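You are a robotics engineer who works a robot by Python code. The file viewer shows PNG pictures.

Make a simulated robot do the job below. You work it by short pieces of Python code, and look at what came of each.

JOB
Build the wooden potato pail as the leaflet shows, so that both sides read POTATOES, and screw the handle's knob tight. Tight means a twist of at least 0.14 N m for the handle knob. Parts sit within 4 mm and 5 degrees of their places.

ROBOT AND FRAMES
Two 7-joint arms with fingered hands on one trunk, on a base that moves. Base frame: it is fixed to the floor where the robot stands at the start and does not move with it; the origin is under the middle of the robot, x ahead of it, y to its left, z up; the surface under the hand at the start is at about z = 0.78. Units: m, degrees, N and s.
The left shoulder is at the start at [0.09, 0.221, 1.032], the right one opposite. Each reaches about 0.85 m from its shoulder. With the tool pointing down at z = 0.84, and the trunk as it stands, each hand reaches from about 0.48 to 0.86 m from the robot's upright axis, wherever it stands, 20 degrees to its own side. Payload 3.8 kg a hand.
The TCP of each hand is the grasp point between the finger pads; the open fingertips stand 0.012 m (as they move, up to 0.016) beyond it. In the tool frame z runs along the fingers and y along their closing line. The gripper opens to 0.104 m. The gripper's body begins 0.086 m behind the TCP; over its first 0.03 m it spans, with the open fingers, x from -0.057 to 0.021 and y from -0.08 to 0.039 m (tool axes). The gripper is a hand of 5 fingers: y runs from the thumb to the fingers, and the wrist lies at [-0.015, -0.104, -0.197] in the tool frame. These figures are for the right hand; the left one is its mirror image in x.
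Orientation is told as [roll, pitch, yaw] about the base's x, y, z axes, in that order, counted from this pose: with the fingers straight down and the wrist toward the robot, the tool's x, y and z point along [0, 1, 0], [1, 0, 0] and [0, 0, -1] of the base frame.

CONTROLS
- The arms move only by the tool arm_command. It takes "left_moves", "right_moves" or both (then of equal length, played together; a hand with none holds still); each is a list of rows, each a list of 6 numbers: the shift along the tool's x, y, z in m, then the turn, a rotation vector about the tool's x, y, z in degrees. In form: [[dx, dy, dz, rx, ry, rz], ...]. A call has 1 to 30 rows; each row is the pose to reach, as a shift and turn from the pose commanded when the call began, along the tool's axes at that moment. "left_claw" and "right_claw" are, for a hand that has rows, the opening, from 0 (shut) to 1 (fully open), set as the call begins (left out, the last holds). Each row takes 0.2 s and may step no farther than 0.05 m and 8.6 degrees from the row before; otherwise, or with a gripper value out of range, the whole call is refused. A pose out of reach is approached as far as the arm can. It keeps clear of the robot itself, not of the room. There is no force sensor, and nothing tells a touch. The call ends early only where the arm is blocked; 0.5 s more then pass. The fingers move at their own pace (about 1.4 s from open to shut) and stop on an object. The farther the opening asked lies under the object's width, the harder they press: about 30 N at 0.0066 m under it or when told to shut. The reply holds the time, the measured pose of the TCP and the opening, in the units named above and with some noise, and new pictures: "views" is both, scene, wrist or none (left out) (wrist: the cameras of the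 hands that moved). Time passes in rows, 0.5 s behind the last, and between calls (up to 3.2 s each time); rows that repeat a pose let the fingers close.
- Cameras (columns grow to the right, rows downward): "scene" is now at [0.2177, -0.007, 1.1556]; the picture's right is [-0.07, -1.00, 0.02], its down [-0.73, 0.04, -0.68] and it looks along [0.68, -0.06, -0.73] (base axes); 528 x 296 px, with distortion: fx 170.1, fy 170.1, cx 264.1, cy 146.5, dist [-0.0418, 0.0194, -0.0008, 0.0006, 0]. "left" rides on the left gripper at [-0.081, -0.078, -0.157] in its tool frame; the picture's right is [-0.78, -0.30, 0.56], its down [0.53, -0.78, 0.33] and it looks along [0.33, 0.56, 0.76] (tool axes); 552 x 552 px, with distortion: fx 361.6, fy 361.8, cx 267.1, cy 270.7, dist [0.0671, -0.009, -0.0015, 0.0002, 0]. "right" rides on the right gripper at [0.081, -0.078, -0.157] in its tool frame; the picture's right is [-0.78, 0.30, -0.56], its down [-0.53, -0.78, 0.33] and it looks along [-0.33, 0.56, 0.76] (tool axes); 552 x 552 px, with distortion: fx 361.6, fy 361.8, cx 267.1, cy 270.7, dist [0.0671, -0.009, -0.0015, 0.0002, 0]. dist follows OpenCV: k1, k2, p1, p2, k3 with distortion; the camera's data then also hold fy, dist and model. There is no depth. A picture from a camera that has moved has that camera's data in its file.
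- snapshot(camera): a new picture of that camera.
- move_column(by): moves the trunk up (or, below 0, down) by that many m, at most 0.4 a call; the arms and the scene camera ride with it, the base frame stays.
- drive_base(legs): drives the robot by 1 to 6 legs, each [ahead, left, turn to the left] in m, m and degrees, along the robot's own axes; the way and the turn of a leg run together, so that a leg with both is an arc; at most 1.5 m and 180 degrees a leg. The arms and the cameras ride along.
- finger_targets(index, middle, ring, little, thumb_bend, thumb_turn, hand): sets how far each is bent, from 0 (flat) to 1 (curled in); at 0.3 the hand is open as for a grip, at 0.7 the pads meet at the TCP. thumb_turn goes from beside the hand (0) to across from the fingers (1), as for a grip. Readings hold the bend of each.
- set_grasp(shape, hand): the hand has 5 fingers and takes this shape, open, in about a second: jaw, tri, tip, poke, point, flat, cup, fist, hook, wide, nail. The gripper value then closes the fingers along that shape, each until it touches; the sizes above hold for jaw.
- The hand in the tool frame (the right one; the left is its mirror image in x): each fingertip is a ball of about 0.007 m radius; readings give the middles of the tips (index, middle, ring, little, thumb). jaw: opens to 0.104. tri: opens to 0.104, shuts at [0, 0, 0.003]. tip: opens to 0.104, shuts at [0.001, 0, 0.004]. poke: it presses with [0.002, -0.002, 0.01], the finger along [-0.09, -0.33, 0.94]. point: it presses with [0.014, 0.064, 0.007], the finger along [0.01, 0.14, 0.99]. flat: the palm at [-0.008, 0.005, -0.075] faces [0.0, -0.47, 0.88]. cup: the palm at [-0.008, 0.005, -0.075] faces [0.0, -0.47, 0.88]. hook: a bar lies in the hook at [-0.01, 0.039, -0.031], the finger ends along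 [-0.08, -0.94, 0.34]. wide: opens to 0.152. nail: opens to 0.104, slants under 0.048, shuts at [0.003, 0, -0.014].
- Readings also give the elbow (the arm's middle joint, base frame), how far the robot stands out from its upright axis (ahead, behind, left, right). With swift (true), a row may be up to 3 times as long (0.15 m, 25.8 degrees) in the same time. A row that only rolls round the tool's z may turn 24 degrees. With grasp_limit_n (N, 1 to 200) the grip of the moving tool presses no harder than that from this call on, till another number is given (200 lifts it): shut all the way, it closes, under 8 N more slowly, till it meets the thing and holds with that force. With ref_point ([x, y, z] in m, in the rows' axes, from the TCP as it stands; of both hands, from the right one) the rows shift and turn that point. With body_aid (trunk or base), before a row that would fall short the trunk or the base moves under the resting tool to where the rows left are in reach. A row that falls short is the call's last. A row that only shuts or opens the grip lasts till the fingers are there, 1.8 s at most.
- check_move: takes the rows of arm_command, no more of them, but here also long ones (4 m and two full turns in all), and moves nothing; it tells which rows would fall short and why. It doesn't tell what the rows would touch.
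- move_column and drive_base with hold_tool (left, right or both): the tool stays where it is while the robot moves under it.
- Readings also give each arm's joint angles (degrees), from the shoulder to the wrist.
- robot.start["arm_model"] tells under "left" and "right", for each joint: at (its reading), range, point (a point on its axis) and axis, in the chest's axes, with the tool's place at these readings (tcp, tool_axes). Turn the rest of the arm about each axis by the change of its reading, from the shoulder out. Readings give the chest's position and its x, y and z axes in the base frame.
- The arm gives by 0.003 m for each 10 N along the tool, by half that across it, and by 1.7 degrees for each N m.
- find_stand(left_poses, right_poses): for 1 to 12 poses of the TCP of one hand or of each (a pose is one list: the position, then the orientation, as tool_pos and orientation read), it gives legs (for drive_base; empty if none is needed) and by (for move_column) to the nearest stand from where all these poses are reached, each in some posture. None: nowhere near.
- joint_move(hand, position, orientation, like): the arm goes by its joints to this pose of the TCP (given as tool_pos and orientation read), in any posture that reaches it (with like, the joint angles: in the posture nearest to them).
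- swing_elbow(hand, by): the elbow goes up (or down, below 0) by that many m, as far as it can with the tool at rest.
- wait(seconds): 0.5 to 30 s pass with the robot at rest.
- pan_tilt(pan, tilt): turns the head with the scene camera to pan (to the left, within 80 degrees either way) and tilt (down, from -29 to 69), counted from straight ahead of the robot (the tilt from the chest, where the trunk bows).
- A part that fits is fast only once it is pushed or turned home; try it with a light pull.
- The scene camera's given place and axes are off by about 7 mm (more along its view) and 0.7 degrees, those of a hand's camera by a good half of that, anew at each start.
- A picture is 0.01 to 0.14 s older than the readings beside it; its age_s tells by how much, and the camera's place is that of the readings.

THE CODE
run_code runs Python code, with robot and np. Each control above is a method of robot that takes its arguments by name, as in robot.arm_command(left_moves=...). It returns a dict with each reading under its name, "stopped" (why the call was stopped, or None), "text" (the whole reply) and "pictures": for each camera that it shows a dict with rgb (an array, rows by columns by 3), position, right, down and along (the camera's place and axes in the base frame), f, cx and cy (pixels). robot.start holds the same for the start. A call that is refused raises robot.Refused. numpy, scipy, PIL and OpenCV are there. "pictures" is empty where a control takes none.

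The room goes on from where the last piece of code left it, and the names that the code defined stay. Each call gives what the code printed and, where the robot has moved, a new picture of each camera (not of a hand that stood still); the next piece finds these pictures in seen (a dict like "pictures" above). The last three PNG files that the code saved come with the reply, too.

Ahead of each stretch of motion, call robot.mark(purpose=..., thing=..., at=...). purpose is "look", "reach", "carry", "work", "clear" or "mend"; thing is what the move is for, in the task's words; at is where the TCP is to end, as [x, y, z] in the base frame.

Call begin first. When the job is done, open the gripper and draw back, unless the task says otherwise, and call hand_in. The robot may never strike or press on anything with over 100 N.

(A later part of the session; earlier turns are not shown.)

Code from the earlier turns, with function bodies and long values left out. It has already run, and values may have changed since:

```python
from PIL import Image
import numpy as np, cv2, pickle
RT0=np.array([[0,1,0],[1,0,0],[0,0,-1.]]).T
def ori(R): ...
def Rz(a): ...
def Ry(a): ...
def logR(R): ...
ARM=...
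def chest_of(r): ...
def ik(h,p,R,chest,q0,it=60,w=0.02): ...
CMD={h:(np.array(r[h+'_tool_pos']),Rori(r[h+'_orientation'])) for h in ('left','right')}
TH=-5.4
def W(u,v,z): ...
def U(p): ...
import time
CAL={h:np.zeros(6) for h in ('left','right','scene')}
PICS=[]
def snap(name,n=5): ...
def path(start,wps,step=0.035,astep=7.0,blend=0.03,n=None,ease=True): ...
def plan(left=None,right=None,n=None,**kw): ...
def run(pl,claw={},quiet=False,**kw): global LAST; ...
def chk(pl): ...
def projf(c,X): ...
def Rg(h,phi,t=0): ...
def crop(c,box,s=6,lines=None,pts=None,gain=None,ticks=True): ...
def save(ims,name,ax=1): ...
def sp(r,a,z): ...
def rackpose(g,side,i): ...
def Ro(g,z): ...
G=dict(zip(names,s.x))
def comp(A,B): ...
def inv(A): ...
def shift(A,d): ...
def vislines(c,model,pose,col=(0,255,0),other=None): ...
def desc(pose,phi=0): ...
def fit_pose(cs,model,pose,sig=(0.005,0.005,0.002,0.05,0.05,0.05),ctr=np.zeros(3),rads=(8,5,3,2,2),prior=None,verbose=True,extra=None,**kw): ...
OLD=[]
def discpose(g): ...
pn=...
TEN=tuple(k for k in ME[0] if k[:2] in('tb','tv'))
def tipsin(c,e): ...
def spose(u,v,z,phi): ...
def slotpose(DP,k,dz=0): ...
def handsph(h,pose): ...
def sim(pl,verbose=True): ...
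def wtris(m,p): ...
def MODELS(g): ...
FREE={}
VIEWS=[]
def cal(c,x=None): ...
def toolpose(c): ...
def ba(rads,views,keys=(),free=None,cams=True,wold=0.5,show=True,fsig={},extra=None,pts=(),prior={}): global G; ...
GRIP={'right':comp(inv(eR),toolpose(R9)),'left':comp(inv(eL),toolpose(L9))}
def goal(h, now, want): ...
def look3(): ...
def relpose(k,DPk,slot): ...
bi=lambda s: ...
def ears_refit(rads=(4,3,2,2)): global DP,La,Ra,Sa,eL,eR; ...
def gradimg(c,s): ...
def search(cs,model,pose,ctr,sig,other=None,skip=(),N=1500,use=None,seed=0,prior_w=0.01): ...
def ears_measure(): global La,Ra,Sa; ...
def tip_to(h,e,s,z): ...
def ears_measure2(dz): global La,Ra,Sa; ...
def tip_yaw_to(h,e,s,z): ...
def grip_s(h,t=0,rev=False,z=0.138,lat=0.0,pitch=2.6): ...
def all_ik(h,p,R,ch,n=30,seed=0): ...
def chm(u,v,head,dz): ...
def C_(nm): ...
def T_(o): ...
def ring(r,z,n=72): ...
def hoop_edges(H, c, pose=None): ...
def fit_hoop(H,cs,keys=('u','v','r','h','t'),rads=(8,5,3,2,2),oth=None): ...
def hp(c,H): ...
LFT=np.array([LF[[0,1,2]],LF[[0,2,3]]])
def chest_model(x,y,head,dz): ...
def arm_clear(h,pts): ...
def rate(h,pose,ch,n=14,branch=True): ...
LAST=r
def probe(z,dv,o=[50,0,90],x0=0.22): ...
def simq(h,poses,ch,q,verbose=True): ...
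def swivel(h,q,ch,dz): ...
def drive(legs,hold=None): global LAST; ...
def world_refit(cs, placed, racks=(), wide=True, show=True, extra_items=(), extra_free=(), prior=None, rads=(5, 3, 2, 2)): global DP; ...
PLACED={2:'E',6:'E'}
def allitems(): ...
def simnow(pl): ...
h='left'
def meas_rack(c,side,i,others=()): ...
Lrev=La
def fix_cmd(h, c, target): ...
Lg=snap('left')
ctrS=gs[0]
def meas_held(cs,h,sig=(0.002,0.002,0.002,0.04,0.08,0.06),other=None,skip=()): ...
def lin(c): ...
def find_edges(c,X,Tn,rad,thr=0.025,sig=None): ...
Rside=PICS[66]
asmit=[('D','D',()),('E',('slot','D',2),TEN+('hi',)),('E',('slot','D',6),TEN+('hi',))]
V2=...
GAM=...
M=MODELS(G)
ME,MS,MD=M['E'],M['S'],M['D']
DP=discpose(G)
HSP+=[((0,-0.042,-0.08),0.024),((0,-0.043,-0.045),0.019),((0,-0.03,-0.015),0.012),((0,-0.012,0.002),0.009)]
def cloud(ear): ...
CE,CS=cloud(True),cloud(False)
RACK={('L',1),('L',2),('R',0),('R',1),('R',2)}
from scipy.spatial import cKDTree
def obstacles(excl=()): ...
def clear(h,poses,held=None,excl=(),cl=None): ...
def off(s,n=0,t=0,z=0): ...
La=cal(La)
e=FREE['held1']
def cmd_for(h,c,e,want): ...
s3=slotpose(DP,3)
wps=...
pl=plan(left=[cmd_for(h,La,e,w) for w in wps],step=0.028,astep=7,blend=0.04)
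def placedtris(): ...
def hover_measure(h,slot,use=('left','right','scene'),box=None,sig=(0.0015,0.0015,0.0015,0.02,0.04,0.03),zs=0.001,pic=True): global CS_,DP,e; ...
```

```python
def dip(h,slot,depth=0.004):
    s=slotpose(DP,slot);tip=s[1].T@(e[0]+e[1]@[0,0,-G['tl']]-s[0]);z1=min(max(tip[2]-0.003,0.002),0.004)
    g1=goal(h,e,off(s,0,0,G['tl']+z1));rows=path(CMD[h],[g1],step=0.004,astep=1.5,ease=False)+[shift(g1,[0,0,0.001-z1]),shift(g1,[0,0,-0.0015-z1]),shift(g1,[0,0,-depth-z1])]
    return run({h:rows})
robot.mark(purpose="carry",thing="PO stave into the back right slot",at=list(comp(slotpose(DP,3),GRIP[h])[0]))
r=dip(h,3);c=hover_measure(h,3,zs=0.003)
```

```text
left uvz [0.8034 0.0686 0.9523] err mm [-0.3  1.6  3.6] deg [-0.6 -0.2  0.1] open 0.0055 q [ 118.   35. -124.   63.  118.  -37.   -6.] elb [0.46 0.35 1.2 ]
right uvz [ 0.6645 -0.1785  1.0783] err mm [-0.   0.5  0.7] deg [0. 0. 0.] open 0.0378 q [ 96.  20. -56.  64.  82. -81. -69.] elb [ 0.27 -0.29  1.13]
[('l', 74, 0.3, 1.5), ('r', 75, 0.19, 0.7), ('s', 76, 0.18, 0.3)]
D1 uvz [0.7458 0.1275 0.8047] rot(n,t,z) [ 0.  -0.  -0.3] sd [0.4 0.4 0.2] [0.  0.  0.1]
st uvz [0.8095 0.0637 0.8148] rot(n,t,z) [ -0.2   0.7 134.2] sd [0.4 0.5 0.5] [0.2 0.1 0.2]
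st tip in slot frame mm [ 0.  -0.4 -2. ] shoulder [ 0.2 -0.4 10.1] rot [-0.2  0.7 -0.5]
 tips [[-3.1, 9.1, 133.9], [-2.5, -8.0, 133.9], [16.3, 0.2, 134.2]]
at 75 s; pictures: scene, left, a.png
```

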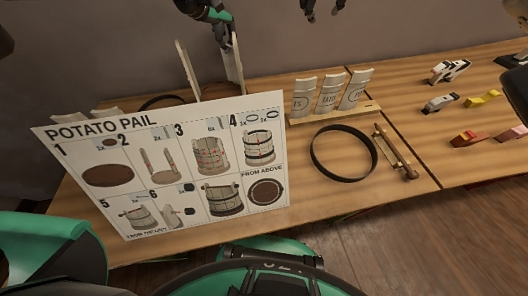

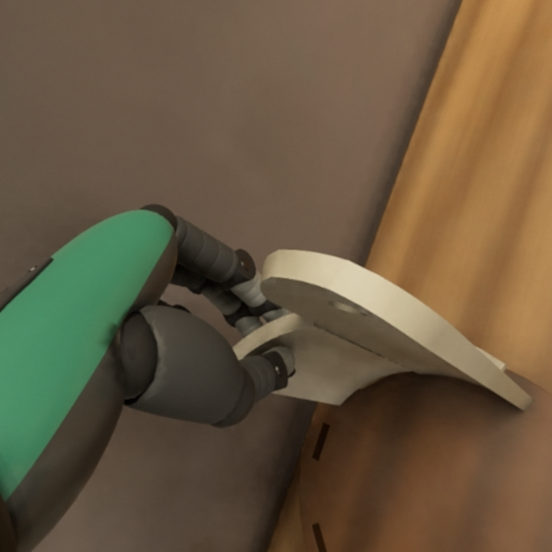

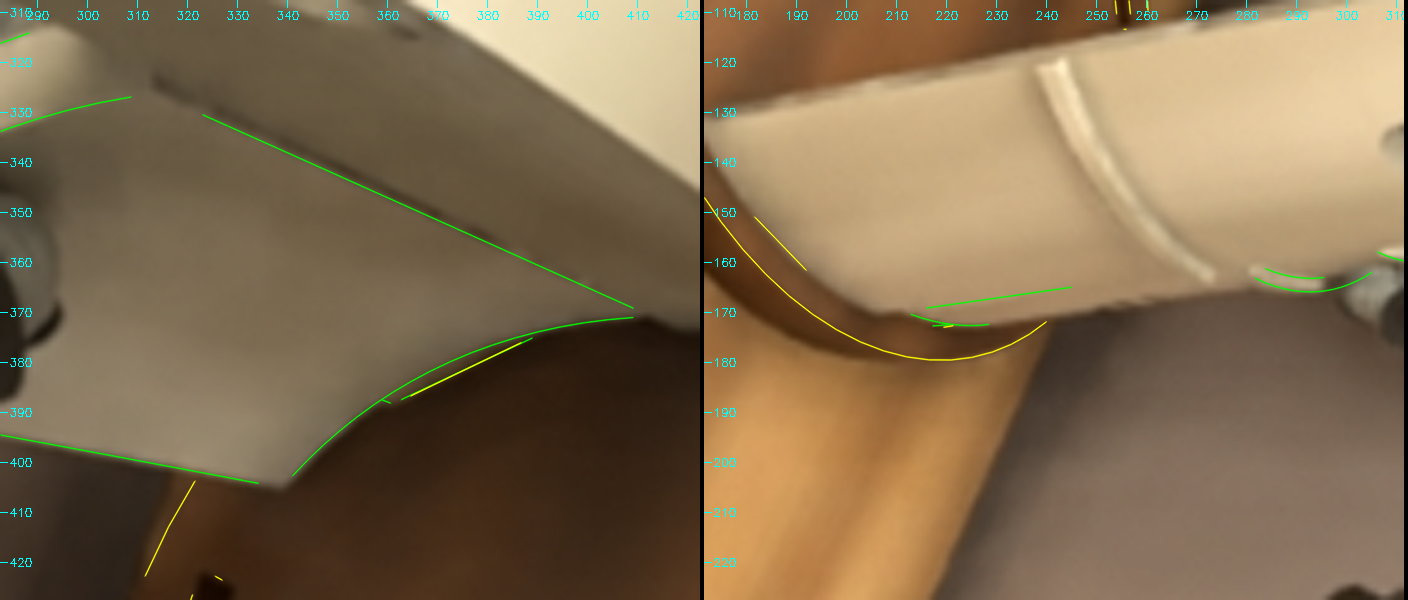

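```python
g=CMD[h];Lprev=c
robot.mark(purpose="carry",thing="PO stave into the back right slot",at=list(g[0]-[0,0,0.0095]))
r=run({h:[shift(g,[0,0,-d]) for d in (0.003,0.006,0.008,0.0095)]})
c=hover_measure(h,3,zs=0.002)
```

```text
left uvz [0.8038 0.0689 0.9443] err mm [0.  2.  5.1] deg [-0.6 -0.2  0.1] open 0.0055 q [ 118.   36. -124.   64.  118.  -36.   -6.] elb [0.46 0.35 1.19]
right uvz [ 0.6645 -0.1785  1.0783] err mm [-0.   0.5  0.7] deg [0. 0. 0.] open 0.0378 q [ 96.  20. -56.  64.  82. -81. -69.] elb [ 0.27 -0.29  1.13]
[('l', 77, 0.26, 1.9), ('r', 78, 0.18, 0.7), ('s', 79, 0.26, 0.4)]
D1 uvz [0.7457 0.1273 0.8048] rot(n,t,z) [ 0.  -0.  -0.2] sd [0.4 0.4 0.2] [0.  0.  0.1]
st uvz [0.8096 0.064  0.8071] rot(n,t,z) [ -0.5   0.8 134.4] sd [0.4 0.6 0.5] [0.2 0.1 0.2]
st tip in slot frame mm [ 0.1 -0.7 -9.9] shoulder [ 0.3 -0.7  2.3] rot [-0.4  0.9 -0.4]
 tips [[-2.9, 9.2, 134.2], [-2.3, -7.9, 134.2], [16.5, 0.3, 134.6]]
at 76 s; pictures: scene, left, a.png
```

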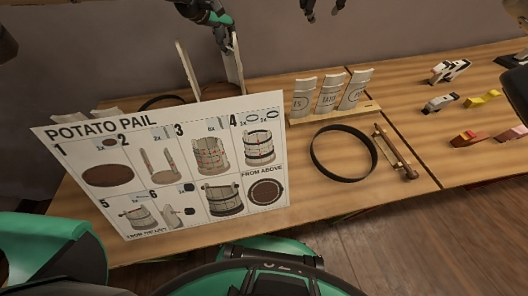

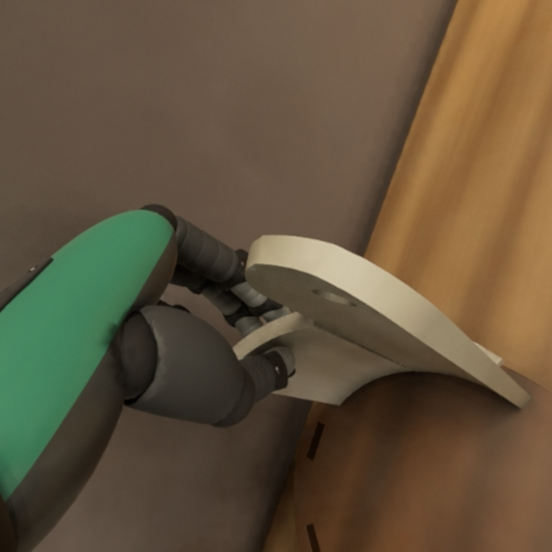

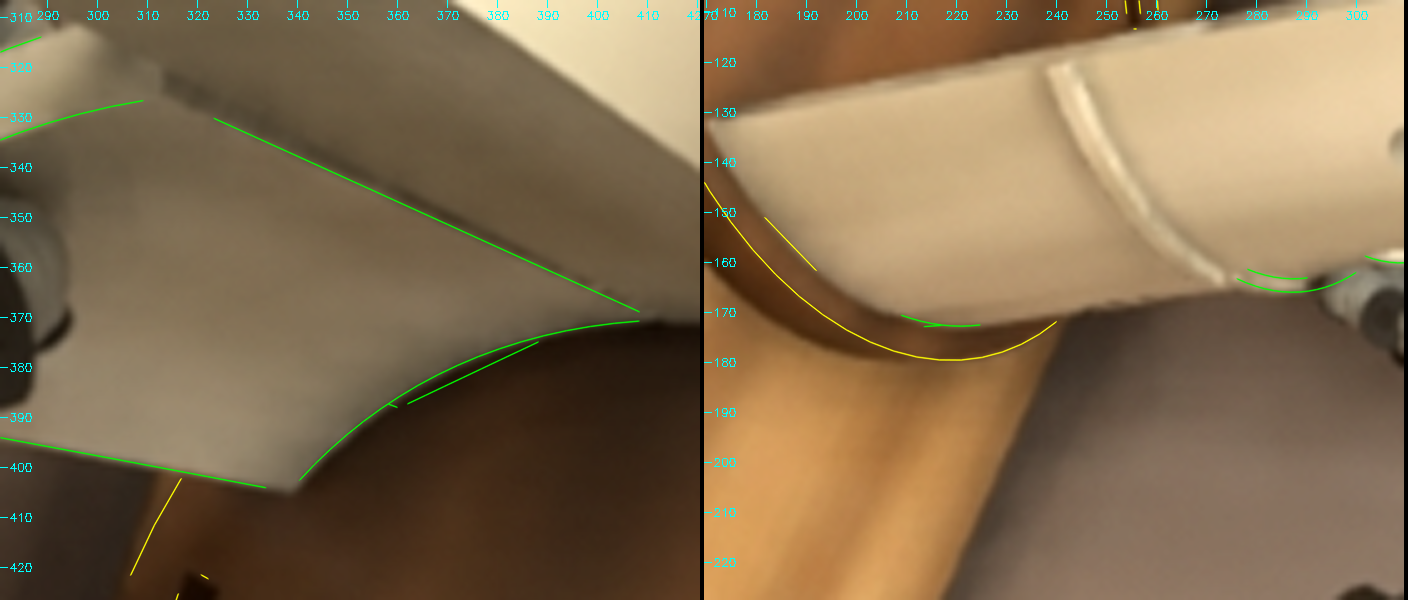

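```python
g=shift(CMD[h],[0,0,-0.002]);r=run({h:[g]},quiet=True)
robot.mark(purpose="clear",thing="PO stave",at=list(g[0]+[0,0,0.1]))
r=run({h:[g]},claw={h:0.24},quiet=True);PLACED[3]='S'
gs=grip_s(h,0,True);pk=comp(rackpose(G,'L',1),gs);pk=shift(pk,[0,0,-0.002])
pl=plan(left=[shift(g,[0,0,0.04]),shift(g,W(-0.01,0.01,0.12)),(W(0.69,0.24,1.095),Rg(h,-110,5)),(W(0.60,0.39,1.03),Rg(h,-168,0)),shift(pk,[0,0,0.04]),pk],step=0.035,astep=8,blend=0.035)
RACK.discard(('L',1));simnow(pl);clear(h,pl[h]);chk(pl)
```

```text
left 24 err 0.0116 q [139, 63, -147, 77, 126, -112, -157] elbow [0.39 0.49 1.21] arm clr (0.083, 0) hand clr (0.096, 21) margin (0, 3, 19)
 hand mm [-1, 19, 19, 33, 41, 53, 57, 49, 43, 46, 53, 62, 71, 80, 95, 105, 118, 133, 121, 98, 71, 48, 42, 42] wall 0.022
left hand would fall short: row 20, 21, 22 (row 20: joint 3, 6 at its end (1 is at the shoulder); short by 0.012 m and 4.0 degrees; another posture of the arm reaches the last pose; with body_aid the robot looks for a place from which the rows are in reach)
at 78 s; pictures: scene, left
```

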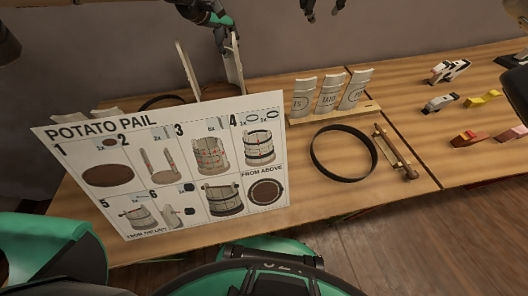

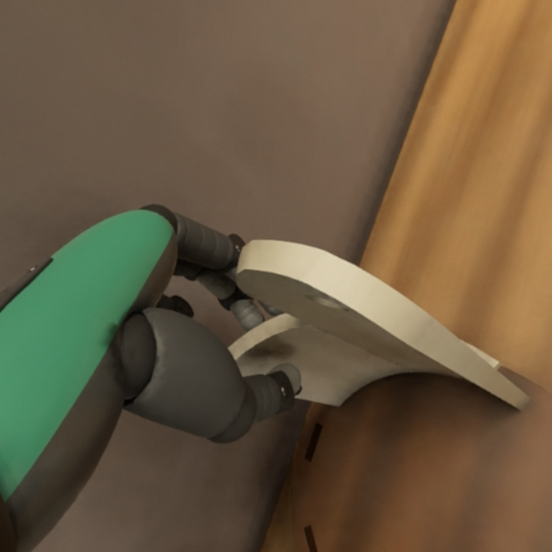

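```python
ch=chest_of(LAST);q0=np.array([135.,58,-132,80,133,-112,-143])
for pitch in (2.6,0,-3):
  for t in (-10,0,10):
    p=comp(rackpose(G,'L',1),grip_s(h,t,True,pitch=pitch));print(pitch,t,[(round(ik(h,p[0]+[0,0,d],p[1],ch,q0)[1],4)) for d in (0,0.02,0.035,0.06)])
```

```text
2.6 -10 [np.float64(0.0), np.float64(0.0003), np.float64(0.0103), np.float64(0.0267)]
2.6 0 [np.float64(0.0), np.float64(0.0001), np.float64(0.0077), np.float64(0.0237)]
2.6 10 [np.float64(0.0001), np.float64(0.0002), np.float64(0.0074), np.float64(0.0227)]
0 -10 [np.float64(0.0), np.float64(0.0), np.float64(0.0022), np.float64(0.0186)]
0 0 [np.float64(0.0), np.float64(0.0), np.float64(0.0001), np.float64(0.0158)]
0 10 [np.float64(0.0), np.float64(0.0001), np.float64(0.0002), np.float64(0.015)]
-3 -10 [np.float64(0.0), np.float64(0.0), np.float64(0.0), np.float64(0.0099)]
-3 0 [np.float64(0.0), np.float64(0.0), np.float64(0.0), np.float64(0.0073)]
-3 10 [np.float64(0.0), np.float64(0.0), np.float64(0.0001), np.float64(0.0069)]
at 78 s; pictures: none, as the robot has not moved
```

```python
def Rp(phi,pitch): return Rz(TH)@Ry(pitch)@Rz(phi)@RT0
pl=plan(left=[shift(g,[0,0,0.04]),shift(g,W(-0.01,0.01,0.12)),(W(0.69,0.24,1.095),Rg(h,-100,5)),(W(0.595,0.385,1.02),Rp(-150,-4)),(pk[0]+[0,0,0.04],Rp(-171,-2)),shift(pk,[0,0,0.014]),pk],step=0.035,astep=8,blend=0.025)
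RACK.add(('L',1));simnow(pl);clear(h,pl[h]);chk(pl);RACK.discard(('L',1))
```

```text
left 23 err 0.0001 q [136, 65, -142, 77, 124, -113, -156] elbow [0.39 0.49 1.2 ] arm clr (0.083, 0) hand clr (0.09, 19) margin (0, 6, 17)
 hand mm [-2, 19, 20, 34, 43, 60, 53, 44, 47, 55, 65, 74, 89, 98, 104, 81, 64, 51, 36, 21, 5, -2, -1] wall 0.021
every row is in reach
at 78 s; pictures: scene
```

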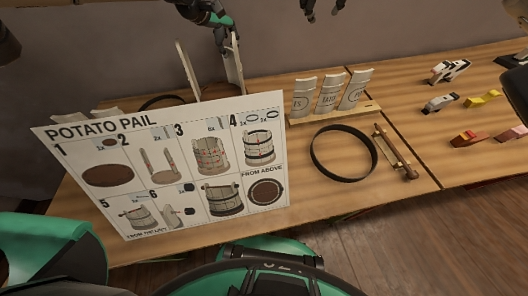

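```python
import inspect
cl,cr,cs=look3()
Image.fromarray(cl['rgb']).save('l.png');Image.fromarray(cr['rgb']).save('r.png');Image.fromarray(cv2.resize(cs['rgb'],None,fx=2,fy=2,interpolation=cv2.INTER_CUBIC)).save('s.png')
for q in pl['left']: print(desc(q), ori(q[1]).round(1) if hasattr(ori(q[1]),'round') else ori(q[1]))
print(desc(CMD['left']),desc(pk))
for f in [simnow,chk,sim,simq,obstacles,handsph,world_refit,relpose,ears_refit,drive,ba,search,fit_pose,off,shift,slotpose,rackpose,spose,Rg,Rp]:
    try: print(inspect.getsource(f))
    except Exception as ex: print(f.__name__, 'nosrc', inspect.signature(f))
```

```text
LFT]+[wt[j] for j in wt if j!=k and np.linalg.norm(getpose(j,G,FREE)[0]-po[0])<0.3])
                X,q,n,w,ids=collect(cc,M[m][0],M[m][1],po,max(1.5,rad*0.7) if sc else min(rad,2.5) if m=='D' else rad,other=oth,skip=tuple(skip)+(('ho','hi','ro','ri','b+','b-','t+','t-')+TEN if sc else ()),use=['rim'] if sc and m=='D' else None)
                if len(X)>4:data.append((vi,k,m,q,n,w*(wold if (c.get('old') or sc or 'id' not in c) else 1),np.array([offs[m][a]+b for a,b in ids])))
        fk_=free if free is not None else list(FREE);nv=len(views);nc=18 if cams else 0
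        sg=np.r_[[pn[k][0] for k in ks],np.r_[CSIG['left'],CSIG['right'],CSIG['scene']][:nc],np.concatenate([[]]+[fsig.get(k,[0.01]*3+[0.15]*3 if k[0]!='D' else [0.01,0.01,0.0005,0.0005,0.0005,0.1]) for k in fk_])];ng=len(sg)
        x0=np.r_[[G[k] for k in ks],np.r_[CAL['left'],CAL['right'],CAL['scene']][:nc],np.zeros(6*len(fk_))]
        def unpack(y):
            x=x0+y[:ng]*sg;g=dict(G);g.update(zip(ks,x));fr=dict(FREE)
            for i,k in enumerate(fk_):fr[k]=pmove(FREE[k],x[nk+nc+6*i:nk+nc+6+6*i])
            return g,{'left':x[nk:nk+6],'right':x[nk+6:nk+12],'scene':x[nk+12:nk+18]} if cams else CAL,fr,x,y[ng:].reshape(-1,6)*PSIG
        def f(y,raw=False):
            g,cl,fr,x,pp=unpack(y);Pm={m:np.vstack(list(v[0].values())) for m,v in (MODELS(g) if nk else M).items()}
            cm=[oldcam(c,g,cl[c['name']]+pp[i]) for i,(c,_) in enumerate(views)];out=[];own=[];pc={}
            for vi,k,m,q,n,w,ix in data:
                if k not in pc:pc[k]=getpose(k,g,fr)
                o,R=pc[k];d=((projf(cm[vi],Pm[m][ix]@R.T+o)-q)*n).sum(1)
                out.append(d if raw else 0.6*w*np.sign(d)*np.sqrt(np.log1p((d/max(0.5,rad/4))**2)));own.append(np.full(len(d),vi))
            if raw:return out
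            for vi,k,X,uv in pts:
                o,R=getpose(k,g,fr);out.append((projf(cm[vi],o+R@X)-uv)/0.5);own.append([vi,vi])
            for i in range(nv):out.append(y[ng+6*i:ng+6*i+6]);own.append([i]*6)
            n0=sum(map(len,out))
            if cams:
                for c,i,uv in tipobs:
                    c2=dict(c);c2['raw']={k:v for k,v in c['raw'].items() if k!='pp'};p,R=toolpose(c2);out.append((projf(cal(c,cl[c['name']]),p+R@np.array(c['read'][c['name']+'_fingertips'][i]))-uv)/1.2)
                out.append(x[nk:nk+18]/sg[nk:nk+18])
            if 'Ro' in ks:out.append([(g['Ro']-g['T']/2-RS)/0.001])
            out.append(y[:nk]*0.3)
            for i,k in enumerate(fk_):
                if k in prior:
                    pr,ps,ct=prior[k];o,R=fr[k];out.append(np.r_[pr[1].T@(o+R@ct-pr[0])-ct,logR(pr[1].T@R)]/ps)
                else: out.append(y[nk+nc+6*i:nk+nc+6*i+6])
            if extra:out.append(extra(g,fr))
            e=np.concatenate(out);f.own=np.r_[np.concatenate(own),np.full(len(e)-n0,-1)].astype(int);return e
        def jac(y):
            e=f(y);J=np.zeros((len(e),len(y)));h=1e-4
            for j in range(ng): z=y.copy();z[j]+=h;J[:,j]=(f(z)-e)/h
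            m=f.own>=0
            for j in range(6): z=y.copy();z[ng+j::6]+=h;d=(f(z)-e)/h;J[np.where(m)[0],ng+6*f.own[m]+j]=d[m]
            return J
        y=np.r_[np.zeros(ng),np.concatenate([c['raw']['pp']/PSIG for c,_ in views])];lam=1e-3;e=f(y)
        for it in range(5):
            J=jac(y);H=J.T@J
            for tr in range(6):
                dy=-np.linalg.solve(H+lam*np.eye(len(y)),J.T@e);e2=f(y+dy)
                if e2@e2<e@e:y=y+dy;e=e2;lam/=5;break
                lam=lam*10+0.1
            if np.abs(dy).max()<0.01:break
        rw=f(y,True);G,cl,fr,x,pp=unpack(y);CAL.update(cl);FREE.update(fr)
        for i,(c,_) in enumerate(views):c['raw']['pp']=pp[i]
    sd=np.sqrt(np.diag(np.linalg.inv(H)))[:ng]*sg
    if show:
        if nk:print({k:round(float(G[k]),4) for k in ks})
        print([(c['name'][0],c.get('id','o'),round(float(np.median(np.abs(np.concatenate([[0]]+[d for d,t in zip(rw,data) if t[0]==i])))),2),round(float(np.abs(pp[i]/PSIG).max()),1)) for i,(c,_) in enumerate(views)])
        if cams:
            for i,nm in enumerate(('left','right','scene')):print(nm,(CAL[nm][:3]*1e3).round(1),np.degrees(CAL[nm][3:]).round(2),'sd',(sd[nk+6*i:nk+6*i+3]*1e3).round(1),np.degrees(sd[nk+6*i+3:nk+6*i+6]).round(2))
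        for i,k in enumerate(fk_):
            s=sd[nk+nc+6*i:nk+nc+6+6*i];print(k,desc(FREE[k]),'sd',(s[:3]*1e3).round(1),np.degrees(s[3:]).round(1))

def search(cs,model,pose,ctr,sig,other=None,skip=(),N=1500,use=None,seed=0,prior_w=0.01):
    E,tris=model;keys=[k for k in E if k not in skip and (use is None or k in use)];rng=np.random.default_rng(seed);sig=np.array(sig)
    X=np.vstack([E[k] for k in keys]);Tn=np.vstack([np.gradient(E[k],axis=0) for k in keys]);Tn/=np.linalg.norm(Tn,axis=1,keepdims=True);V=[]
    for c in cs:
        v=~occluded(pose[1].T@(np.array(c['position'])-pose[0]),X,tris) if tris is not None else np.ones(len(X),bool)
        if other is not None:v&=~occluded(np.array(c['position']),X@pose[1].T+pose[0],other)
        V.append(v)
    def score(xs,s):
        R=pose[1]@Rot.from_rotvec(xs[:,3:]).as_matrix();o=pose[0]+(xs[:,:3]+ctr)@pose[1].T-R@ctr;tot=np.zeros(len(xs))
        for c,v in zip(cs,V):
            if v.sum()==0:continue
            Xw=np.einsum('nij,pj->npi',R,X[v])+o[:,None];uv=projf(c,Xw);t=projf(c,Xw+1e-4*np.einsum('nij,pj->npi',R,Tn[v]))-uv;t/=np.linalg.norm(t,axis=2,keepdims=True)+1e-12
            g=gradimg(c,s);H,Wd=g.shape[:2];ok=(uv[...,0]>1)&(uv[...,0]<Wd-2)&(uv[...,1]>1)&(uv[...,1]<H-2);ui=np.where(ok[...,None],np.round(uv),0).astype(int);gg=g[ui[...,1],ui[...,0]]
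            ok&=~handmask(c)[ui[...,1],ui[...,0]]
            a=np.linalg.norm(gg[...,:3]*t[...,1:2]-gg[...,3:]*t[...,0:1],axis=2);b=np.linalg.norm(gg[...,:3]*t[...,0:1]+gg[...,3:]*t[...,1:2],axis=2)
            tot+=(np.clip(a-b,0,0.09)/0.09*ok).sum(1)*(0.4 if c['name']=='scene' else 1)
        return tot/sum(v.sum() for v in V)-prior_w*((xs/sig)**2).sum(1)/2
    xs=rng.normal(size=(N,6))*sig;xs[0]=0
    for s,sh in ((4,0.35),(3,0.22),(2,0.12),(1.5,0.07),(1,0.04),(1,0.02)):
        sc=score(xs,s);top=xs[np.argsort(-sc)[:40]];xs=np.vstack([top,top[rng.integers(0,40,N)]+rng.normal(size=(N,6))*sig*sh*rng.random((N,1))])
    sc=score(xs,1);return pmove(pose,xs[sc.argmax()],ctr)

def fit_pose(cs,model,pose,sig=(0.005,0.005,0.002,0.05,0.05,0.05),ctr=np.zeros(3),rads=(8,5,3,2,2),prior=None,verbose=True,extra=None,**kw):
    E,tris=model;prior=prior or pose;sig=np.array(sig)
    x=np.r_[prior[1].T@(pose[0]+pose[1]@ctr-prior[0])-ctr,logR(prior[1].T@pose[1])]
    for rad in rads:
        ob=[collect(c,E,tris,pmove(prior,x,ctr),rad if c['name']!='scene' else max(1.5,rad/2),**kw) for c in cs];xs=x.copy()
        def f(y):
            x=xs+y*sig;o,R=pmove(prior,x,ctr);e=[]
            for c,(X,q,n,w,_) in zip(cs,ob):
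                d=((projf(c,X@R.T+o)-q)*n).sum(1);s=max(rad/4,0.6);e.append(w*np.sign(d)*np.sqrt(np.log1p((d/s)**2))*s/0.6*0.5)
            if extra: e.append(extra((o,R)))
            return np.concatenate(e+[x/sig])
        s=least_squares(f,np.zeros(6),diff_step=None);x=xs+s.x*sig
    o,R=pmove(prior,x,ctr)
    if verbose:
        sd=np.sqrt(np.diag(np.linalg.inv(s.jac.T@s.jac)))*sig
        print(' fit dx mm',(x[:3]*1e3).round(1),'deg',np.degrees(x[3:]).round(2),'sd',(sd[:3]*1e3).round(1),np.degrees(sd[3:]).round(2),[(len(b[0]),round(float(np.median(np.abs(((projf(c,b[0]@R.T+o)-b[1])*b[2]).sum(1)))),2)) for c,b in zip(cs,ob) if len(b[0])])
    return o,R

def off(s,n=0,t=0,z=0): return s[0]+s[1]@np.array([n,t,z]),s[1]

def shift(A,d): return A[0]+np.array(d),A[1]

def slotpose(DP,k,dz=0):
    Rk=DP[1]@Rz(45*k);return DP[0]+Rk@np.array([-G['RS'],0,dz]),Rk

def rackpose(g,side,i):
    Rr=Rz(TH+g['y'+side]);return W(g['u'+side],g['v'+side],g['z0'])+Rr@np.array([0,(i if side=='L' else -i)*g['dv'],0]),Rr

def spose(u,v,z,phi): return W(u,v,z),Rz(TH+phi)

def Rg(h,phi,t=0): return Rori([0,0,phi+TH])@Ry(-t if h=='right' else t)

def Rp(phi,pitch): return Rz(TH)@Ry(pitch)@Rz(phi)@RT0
at 78 s; pictures: l.png, r.png, s.png
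```

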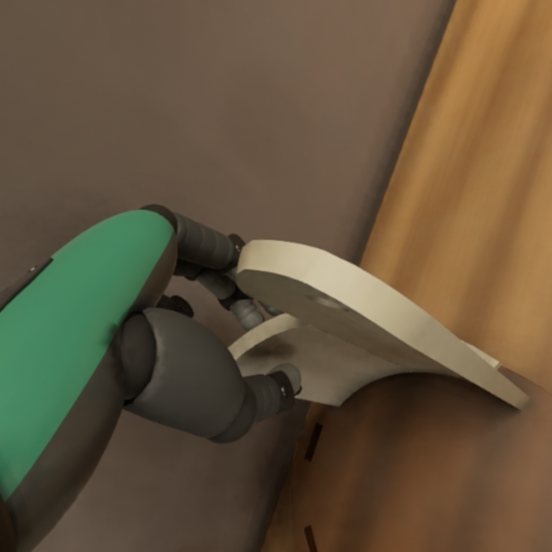

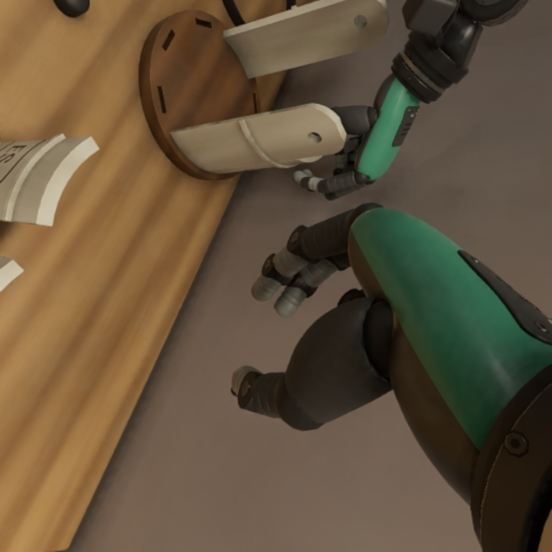

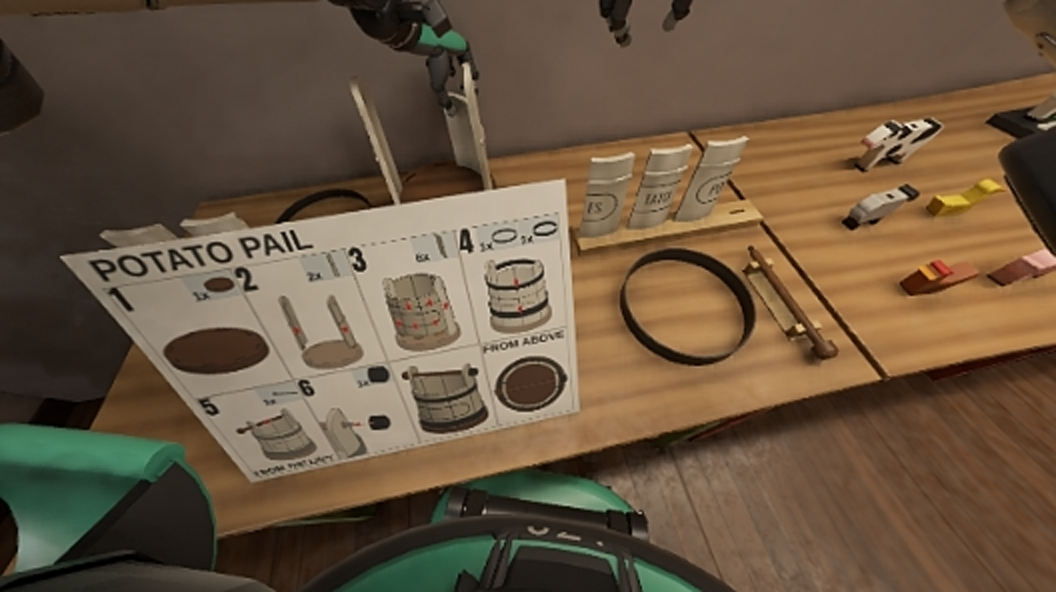

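```python
for q in pl['left']: print(desc(q))
print(desc(CMD['left']),desc(pk))
print({k:round(float(v),4) for k,v in G.items()})
```

```text
uvz [0.8037 0.067  0.9558] rot(n,t,z) [176.1  -0.7  45.1]
uvz [0.8021 0.0687 0.9895] rot(n,t,z) [176.1  -0.7  45.1]
uvz [0.798  0.0727 1.0229] rot(n,t,z) [176.1  -0.7  45.1]
uvz [0.7925 0.0794 1.0525] rot(n,t,z) [176.2  -0.8  44.1]
uvz [0.7796 0.0992 1.0623] rot(n,t,z) [176.4  -1.5  37.6]
uvz [0.765  0.1221 1.0676] rot(n,t,z) [176.8  -2.3  29.9]
uvz [0.7505 0.145  1.0729] rot(n,t,z) [177.2  -3.   22.2]
uvz [0.7359 0.1679 1.0783] rot(n,t,z) [177.8  -3.6  14.4]
uvz [0.7213 0.1907 1.0836] rot(n,t,z) [178.4  -4.1   6.7]
uvz [0.7068 0.2136 1.0889] rot(n,t,z) [179.1  -4.6  -1. ]
uvz [0.6922 0.2365 1.0928] rot(n,t,z) [179.9  -4.9  -8.8]
uvz [0.6775 0.259  1.0851] rot(n,t,z) [-179.4   -4.8  -16.6]
uvz [0.6628 0.2814 1.0736] rot(n,t,z) [-178.8   -4.5  -24.3]
uvz [0.6481 0.3039 1.062 ] rot(n,t,z) [-178.1   -4.1  -32.1]
uvz [0.6334 0.3263 1.0503] rot(n,t,z) [-177.6   -3.6  -39.8]
uvz [0.6187 0.3488 1.0387] rot(n,t,z) [-177.1   -3.   -47.6]
uvz [0.6041 0.3711 1.0271] rot(n,t,z) [-176.7   -2.4  -55.3]
uvz [0.5939 0.3879 1.0141] rot(n,t,z) [-176.7   -1.7  -63. ]
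uvz [0.5899 0.397  0.9992] rot(n,t,z) [-177.2   -1.1  -70.7]
uvz [0.5863 0.4053 0.984 ] rot(n,t,z) [-177.9   -0.5  -78.4]
uvz [0.5849 0.4085 0.9663] rot(n,t,z) [179.7  -0.1 -85.6]
uvz [0.5849 0.4086 0.9493] rot(n,t,z) [177.8   0.  -89.6]
uvz [0.5849 0.4086 0.9391] rot(n,t,z) [177.4   0.  -90.4]
uvz [0.8037 0.067  0.9372] rot(n,t,z) [176.1  -0.7  45.1] uvz [0.5849 0.4086 0.9391] rot(n,t,z) [177.4   0.  -90.4]
(rads, views, keys=(), free=None, cams=True, wold=0.5, show=True, fsig={}, extra=None, pts=(), prior={})
{'Ro': 0.0942, 'T': 0.0086, 'al': 22.2814, 'H': 0.1489, 'Hr': 0.1174, 'Wr': 0.0032, 'Hh': 0.1894, 'uR': 0.5755, 'vR': -0.1307, 'uL': 0.5779, 'vL': 0.3187, 'dv': 0.0899, 'z0': 0.8031, 'yR': -0.3004, 'yL': -0.3876, 'k': 0.0457, 'He': 0.224, 'tw': 0.0275, 'tt': 0.0057, 'tl': 0.0121, 'rh': 0.0075, 'sw': 0.029, 'st': 0.007, 'RS': 0.0902, 'Rd': 0.1036, 'du': 0.7457, 'dvv': 0.1272, 'dz': 0.8048, 'dyaw': -0.3463, 'ox': 0.0002, 'oy': 0.0001, 'oa': 0.0969, 'tb': 0.0}
at 78 s; pictures: none, as the robot has not moved
```

```python
h='left'
robot.mark(purpose='reach',thing='short stave TATO',at=[float(x) for x in pk[0]])
r=run(pl,claw={h:0.3})
c=snap('left');e=meas_rack(c,'L',1)
print(desc(e),desc(rackpose(G,'L',1)))
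print('tips',(tipsin(c,e)*1e3).round(1).tolist())
print('grip now',(comp(inv(e),toolpose(c))[0]*1e3).round(1),'want',(gs[0]*1e3).round(1))
save([crop(c,(0,0,552,552),1.5,vislines(c,MS,e))],'a.png')
```

```text
left uvz [0.5819 0.4095 0.9404] err mm [-3.   0.9  1.3] deg [-0.4 -0.2 -0.1] open 0.0304 q [ 137.   66. -141.   78.  124. -114. -155.] elb [0.39 0.5  1.2 ]
right uvz [ 0.6643 -0.1784  1.0786] err mm [-0.3  0.6  1. ] deg [-0.  -0.1  0. ] open 0.0378 q [ 96.  20. -56.  64.  82. -81. -69.] elb [ 0.27 -0.29  1.13]
[('l', 83, 0.41, 0.5)]
st uvz [0.5792 0.4083 0.8028] rot(n,t,z) [-0.1  0.1 -0.1] sd [0.7 0.7 0.5] [0.1 0.1 0.3]
uvz [0.5792 0.4083 0.8028] rot(n,t,z) [-0.1  0.1 -0.1] uvz [0.5785 0.4086 0.8031] rot(n,t,z) [ 0.   0.  -0.4]
tips [[-18.6, 10.6, 133.5], [-19.9, -7.3, 133.7], [27.6, 1.1, 132.9]]
grip now [  3.2   1.4 137. ] want [  6.4   0.  138. ]
at 83 s; pictures: scene, left, a.png
```

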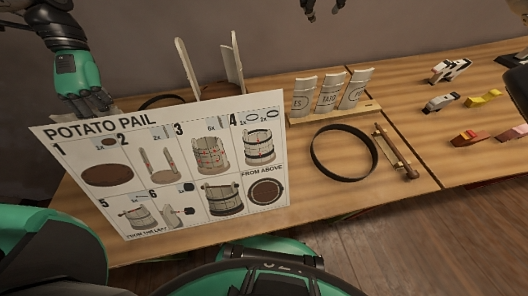

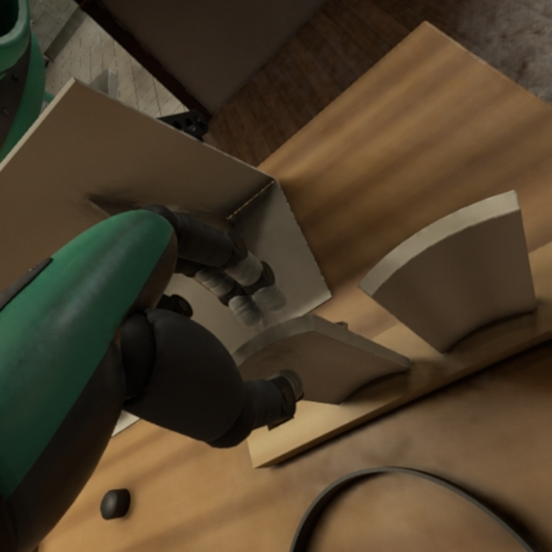

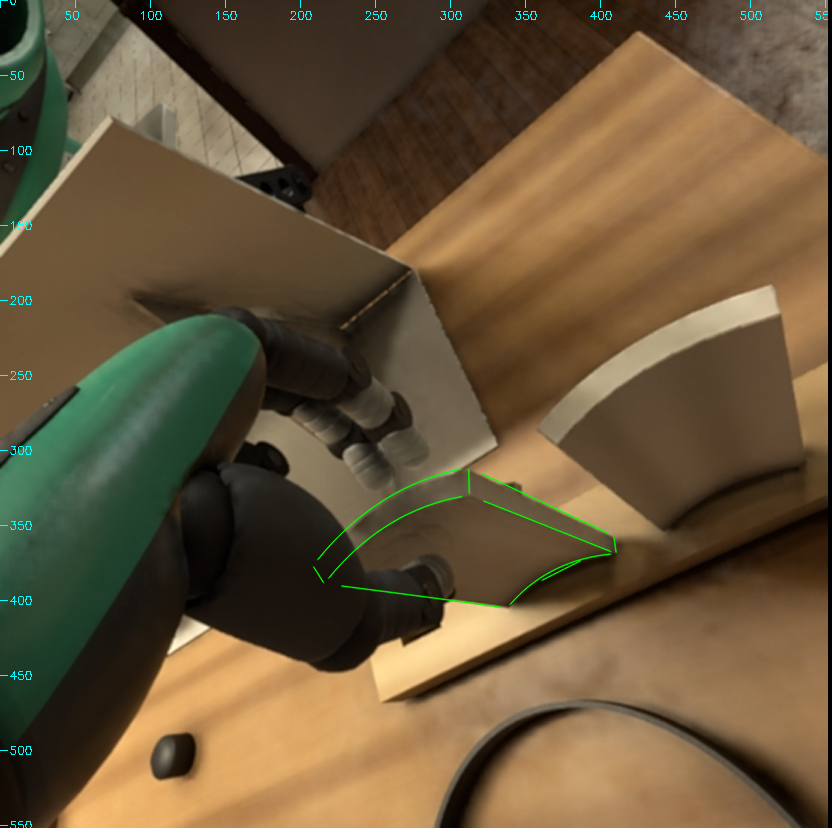

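```python
print(ARM['left']['rng'].round())
print(LAST['text'])
print(desc(toolpose(c)),desc(CMD[h]))
g1=cmd_for(h,c,e,e) if False else None
want=comp(e,gs);p,R=toolpose(c);print(desc(want))
simq(h,[shift(CMD[h],[0,0,z]) for z in (0.005,0.01,0.018)],chest_of(LAST),np.array(LAST[h+'_joint angles']))
```

```text
[[ -66.  170.]
 [ -23.  147.]
 [-147.  147.]
 [   2.  144.]
 [-164.  164.]
 [-115.  115.]
 [-172.  172.]]
t: 83.3
left_tool_pos: [0.6179, 0.3529, 0.9404]
left_orientation: [0.4, -2.4, 174.1]
left_opening: 0.0304
left_shape: tri
left_bend: [0.58, 0.58, 0.95, 0.96, 0.58, 1.0]
left_fingertips: [[-0.0091, 0.0216, 0.0044], [0.0088, 0.0228, 0.0044], [0.0258, -0.0071, -0.0566], [0.0372, -0.0081, -0.0625], [0.0001, -0.0246, 0.0031]]
left_joint angles: [136.9, 66.4, -141.0, 78.3, 123.6, -114.2, -155.3]
left_elbow: [0.4337, 0.4612, 1.1953]
right_tool_pos: [0.6446, -0.2401, 1.0786]
right_orientation: [-29.9, 10.5, 71.2]
right_opening: 0.0378
right_shape: tri
right_bend: [0.55, 0.56, 0.95, 0.96, 0.55, 1.0]
right_fingertips: [[0.0093, 0.0263, 0.0044], [-0.0083, 0.0249, 0.0039], [-0.0251, -0.0064, -0.0543], [-0.0356, -0.0083, -0.0618], [-0.0001, -0.0272, 0.003]]
right_joint angles: [96.2, 20.5, -56.3, 63.8, 82.5, -81.3, -69.3]
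right_elbow: [0.2451, -0.3173, 1.1306]
left joints allow a turn about the tool's z of: [20.0, -310.0]
trunk travel left (down, up): [-0.21, 0.246]
robot x, y, heading: [0.0705, 0.1029, -25.6]
stands out: [0.692, 0.361, 0.543, 0.38]
chest position: [0.0838, 0.0933, 1.1365]
chest axes: [[0.8922, -0.422, -0.1608], [0.4275, 0.904, -0.0001], [0.1454, -0.0686, 0.987]]
head pan, tilt: [8.0, 47.9]
uvz [0.5826 0.4098 0.9398] rot(n,t,z) [177.4  -0.4 -90.5] uvz [0.5849 0.4086 0.9391] rot(n,t,z) [177.4   0.  -90.4]
uvz [0.5859 0.4084 0.9408] rot(n,t,z) [177.3  -0.1 -90.1]
left 3 err 0.0002 q [140, 64, -144, 78, 126, -115, -155] elbow [0.39 0.49 1.21] arm clr (0.106, 0) hand clr (0.1, 1) margin (0, 6, 1)
at 83 s; pictures: none, as the robot has not moved
```

```python
robot.mark(purpose='reach',thing='short stave TATO',at=[float(x) for x in want[0]])
g=shift(CMD[h],Rz(TH)@[0.0015,-0.001,0])
r=run({h:[g]*4},claw={h:0},grasp_limit_n=12)
c=snap('left');GRIP[h]=gs;ctrS=gs[0]
e=fit_pose([c],MS,e,prior=e,ctr=np.zeros(3),sig=(0.001,0.001,0.0007,0.01,0.04,0.03),rads=(5,3,2,2),skip=TEN)
print(desc(e));print('tips',(tipsin(c,e)*1e3).round(1).tolist())
GRIP[h]=comp(inv(e),toolpose(c));print((GRIP[h][0]*1e3).round(1),np.degrees(logR(gs[1].T@GRIP[h][1])).round(1))
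save([crop(c,(180,250,460,450),3,vislines(c,MS,e))],'a.png')
z0=G['z0'];s4=slotpose(DP,4)
def HP(s): return comp(s,GRIP[h])
w=[HP(spose(0.60,0.39,z0+0.04,22)),HP(spose(0.625,0.28,z0+0.07,90)),HP(spose(0.65,0.145,z0+0.07,160)),HP(spose(0.73,0.135,z0+0.06,180)),HP(off(s4,0.025,-0.02,0.035)),HP(off(s4,0.0,-0.007,0.021)),HP(off(s4,0,-0.003,0.019))]
l0=[shift(CMD[h],[0,0,z]) for z in (0.005,0.012,0.019)]
pl={h:l0+path(l0[-1],w,blend=0.02)}
simnow(pl);clear(h,pl[h],GRIP[h])
```

```text
left uvz [0.5843 0.4082 0.941 ] err mm [-2.1  0.6  1.9] deg [-0.4 -0.2  0. ] open 0.0039 q [ 133.   67. -136.   78.  122. -115. -154.] elb [0.39 0.5  1.19]
right uvz [ 0.6645 -0.1786  1.0784] err mm [-0.1  0.4  0.8] deg [-0.  -0.1  0. ] open 0.0378 q [ 95.  20. -55.  64.  81. -82. -70.] elb [ 0.27 -0.29  1.13]
 fit dx mm [ 1.1  0.4 -0.5] deg [-0.04  0.68  0.17] sd [0.3 0.4 0.6] [0.18 0.14 0.31] [(114, 0.37)]
uvz [0.5804 0.4087 0.8023] rot(n,t,z) [-0.1  0.8  0. ]
tips [[-4.3, 9.3, 134.3], [-3.2, -8.9, 134.1], [18.8, 0.3, 135.6]]
[  3.8   0.3 138.9] [1.  0.2 0.4]
left 34 err 0.0002 q [126, 29, -138, 64, 95, -46, 55] elbow [0.46 0.33 1.23] arm clr (0.104, 0) hand clr (0.101, 1) margin (0, 3, 17)
 hand mm [42, 42, 43, 46, 53, 61, 71, 84, 93, 101, 109, 103, 94, 86, 78, 71, 64, 57, 50, 45, 40, 37, 36, 36, 38, 41, 37, 22, 16, 13, 9, 27, 29, 25] wall 0.008
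 part mm [19, 20, 20, 23, 29, 35, 44, 57, 69, 81, 94, 107, 112, 105, 97, 90, 83, 75, 67, 60, 54, 50, 47, 48, 51, 56, 53, 37, 29, 32, 25, 23, 7, 4]
at 85 s; pictures: scene, left, a.png
```

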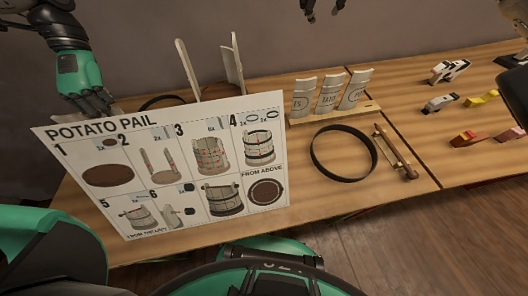

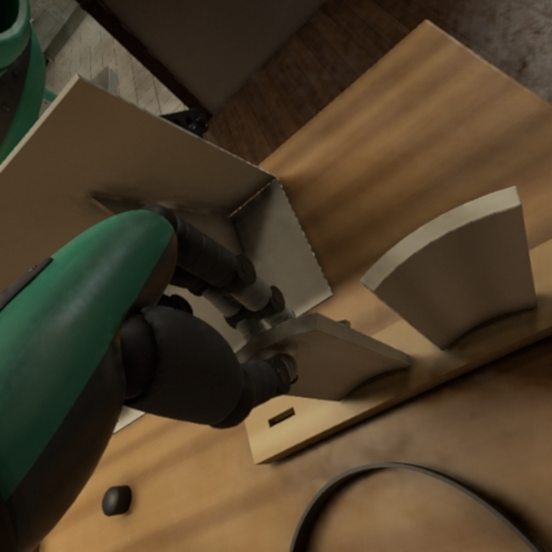

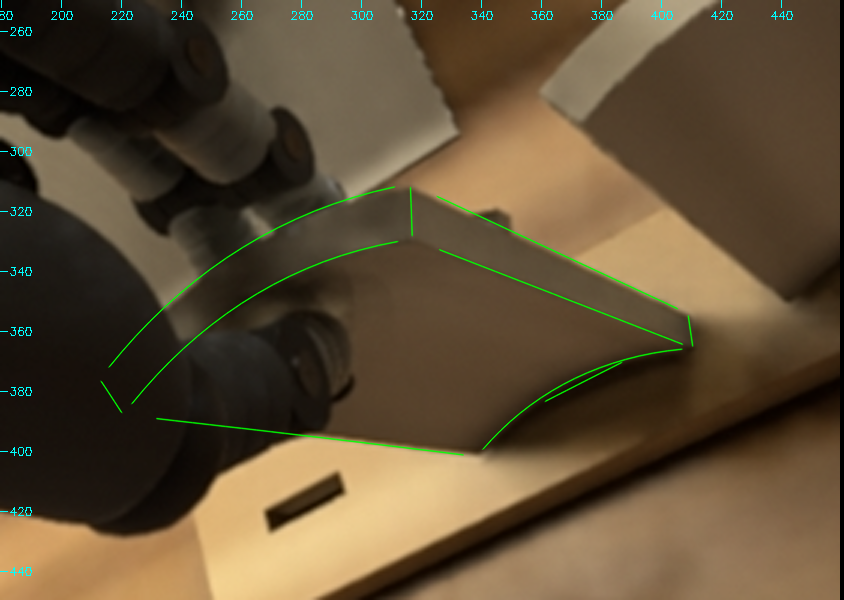

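```python
w=[HP(spose(0.60,0.39,z0+0.04,22)),HP(spose(0.625,0.28,z0+0.065,90)),HP(spose(0.65,0.14,z0+0.065,160)),HP(spose(0.73,0.128,z0+0.06,180)),HP(off(s4,0.022,-0.015,0.042)),HP(off(s4,0.0,-0.006,0.024)),HP(off(s4,0,-0.003,0.019))]
pl={h:l0+path(l0[-1],w,blend=0.02)}
simnow(pl);clear(h,pl[h],GRIP[h])
robot.mark(purpose='carry',thing='short stave TATO',at=[float(x) for x in w[-1][0]])
r=run(pl)
c=hover_measure(h,4)
```

```text
left 34 err 0.0002 q [126, 29, -138, 64, 95, -46, 55] elbow [0.46 0.33 1.23] arm clr (0.104, 0) hand clr (0.101, 1) margin (0, 3, 17)
 hand mm [42, 42, 43, 46, 53, 61, 71, 84, 92, 100, 108, 103, 93, 85, 76, 69, 62, 54, 47, 41, 36, 33, 32, 33, 36, 39, 36, 24, 21, 19, 16, 33, 29, 25] wall 0.008
 part mm [19, 20, 20, 23, 29, 35, 44, 57, 69, 81, 94, 107, 112, 104, 97, 90, 82, 74, 66, 58, 53, 48, 47, 48, 52, 58, 56, 41, 35, 39, 30, 18, 6, 4]
left uvz [0.8317 0.131  0.9675] err mm [-0.5  1.3  4.8] deg [-0.3 -0.3  0.5] open 0.0023 q [ 117.   35. -118.   64.   80.  -56.   55.] elb [0.47 0.35 1.2 ]
right uvz [ 0.6644 -0.1785  1.0785] err mm [-0.1  0.5  0.9] deg [-0.  -0.1  0. ] open 0.0378 q [ 95.  20. -55.  64.  81. -82. -70.] elb [ 0.28 -0.29  1.13]
[('l', 85, 0.17, 0.8), ('r', 86, 0.19, 0.7), ('s', 87, 0.23, 0.4)]
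D1 uvz [0.7458 0.1276 0.8047] rot(n,t,z) [ 0.  -0.  -0.4] sd [0.4 0.4 0.2] [0.  0.  0.1]
st uvz [0.8282 0.1308 0.828 ] rot(n,t,z) [ -0.4  -3.6 176.8] sd [0.4 0.5 0.5] [0.1 0.1 0.2]
st tip in slot frame mm [ 8.7 -3.8 11.1] shoulder [ 7.9 -3.7 23.2] rot [-0.5 -3.6 -2.8]
 tips [[-2.8, 7.9, 135.4], [-3.6, -8.1, 136.2], [16.3, 0.4, 135.1]]
at 92 s; pictures: scene, left, a.png
```

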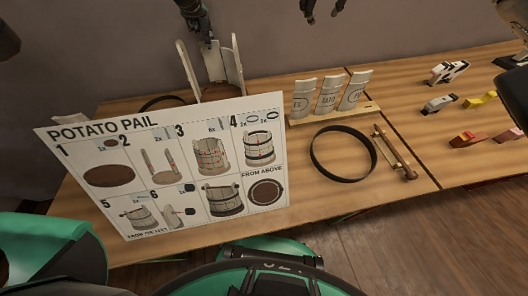

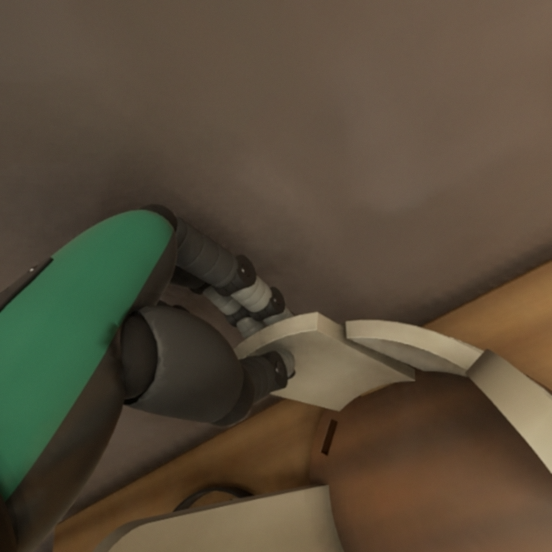

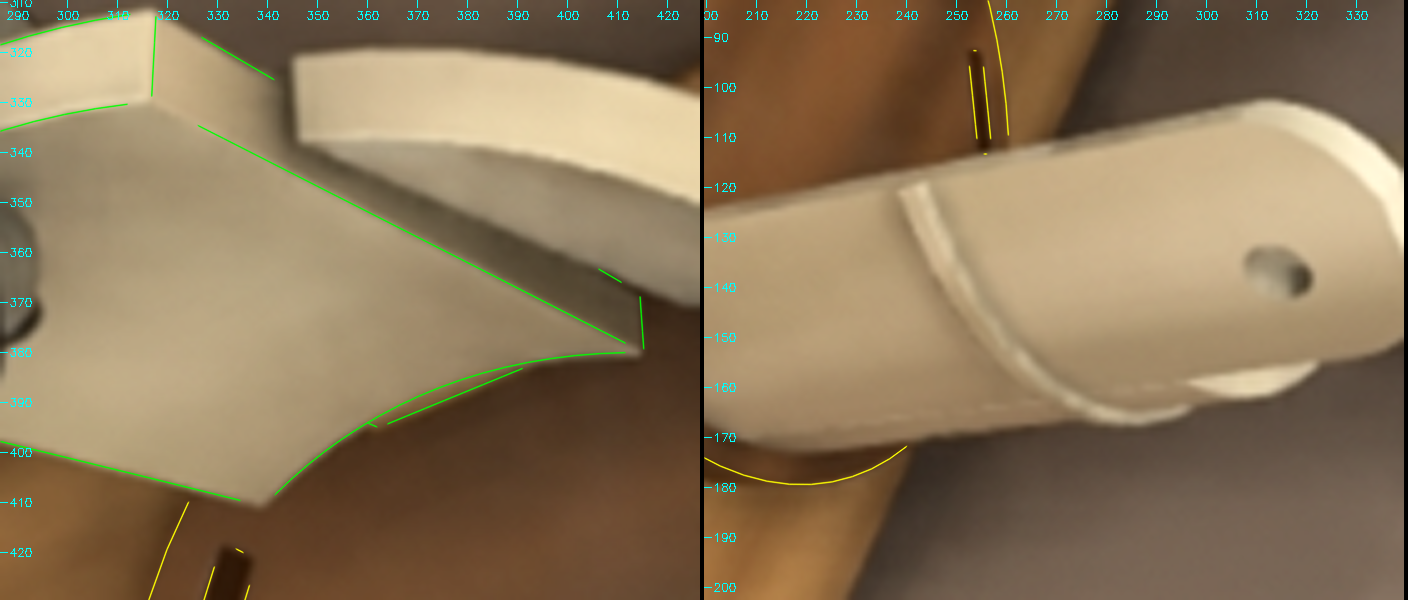

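```python
def placed_fit(cs,slots,held=True,show=True,rads=(4,3,2,2)):
    # fit the standing staves in 'slots' freely (loose in their slots)
    it=[('D','D1',())]+([('S','st',TEN)] if held else []);pr={}
    for s,m in PLACED.items():
        if s in slots:
            k='p%d'%s;FREE[k]=FREE.get(k,slotpose(DP,s));it.append((m,k,TEN+('hi',)));pr[k]=(slotpose(DP,s),np.array([0.0007,0.0007,0.0007,0.01,0.05,0.02]),np.zeros(3))
        else: it.append((m,('slot','D1',s),TEN+('hi',)))
    FREE['D1']=DP
    ba(rads,[(x,it) for x in cs],free=list(pr),cams=False,prior=pr,show=False)
    for s in slots:relpose('p%d'%s,DP,s)
placed_fit(CS_,[2,3,6])
x=cal(CS_[0]);oth=np.vstack([placedtris(),wtris(MS,e)])
L=vislines(x,MS,e,other=placedtris())+vislines(x,MD,DP,(255,255,0),other=oth)+vislines(x,MS,slotpose(DP,3),(255,0,255),other=wtris(MS,e))+vislines(x,ME,slotpose(DP,2),(0,255,255))+vislines(x,ME,slotpose(DP,6),(0,255,255))
save([crop(x,(220,280,552,552),4,L)],'a.png')
```

```text
p2 tip in slot frame mm [  0.2  -0.2 -11.8] shoulder [ 0.2 -0.2  0.3] rot [-0.1 -0.  -0.4]
p3 tip in slot frame mm [  0.    0.1 -12.1] shoulder [0.  0.1 0.1] rot [-0.1  0.  -0.3]
p6 tip in slot frame mm [ -0.1  -0.1 -12. ] shoulder [-0.1 -0.   0.1] rot [-0.1 -0.2 -0.1]
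at 92 s; pictures: a.png
```

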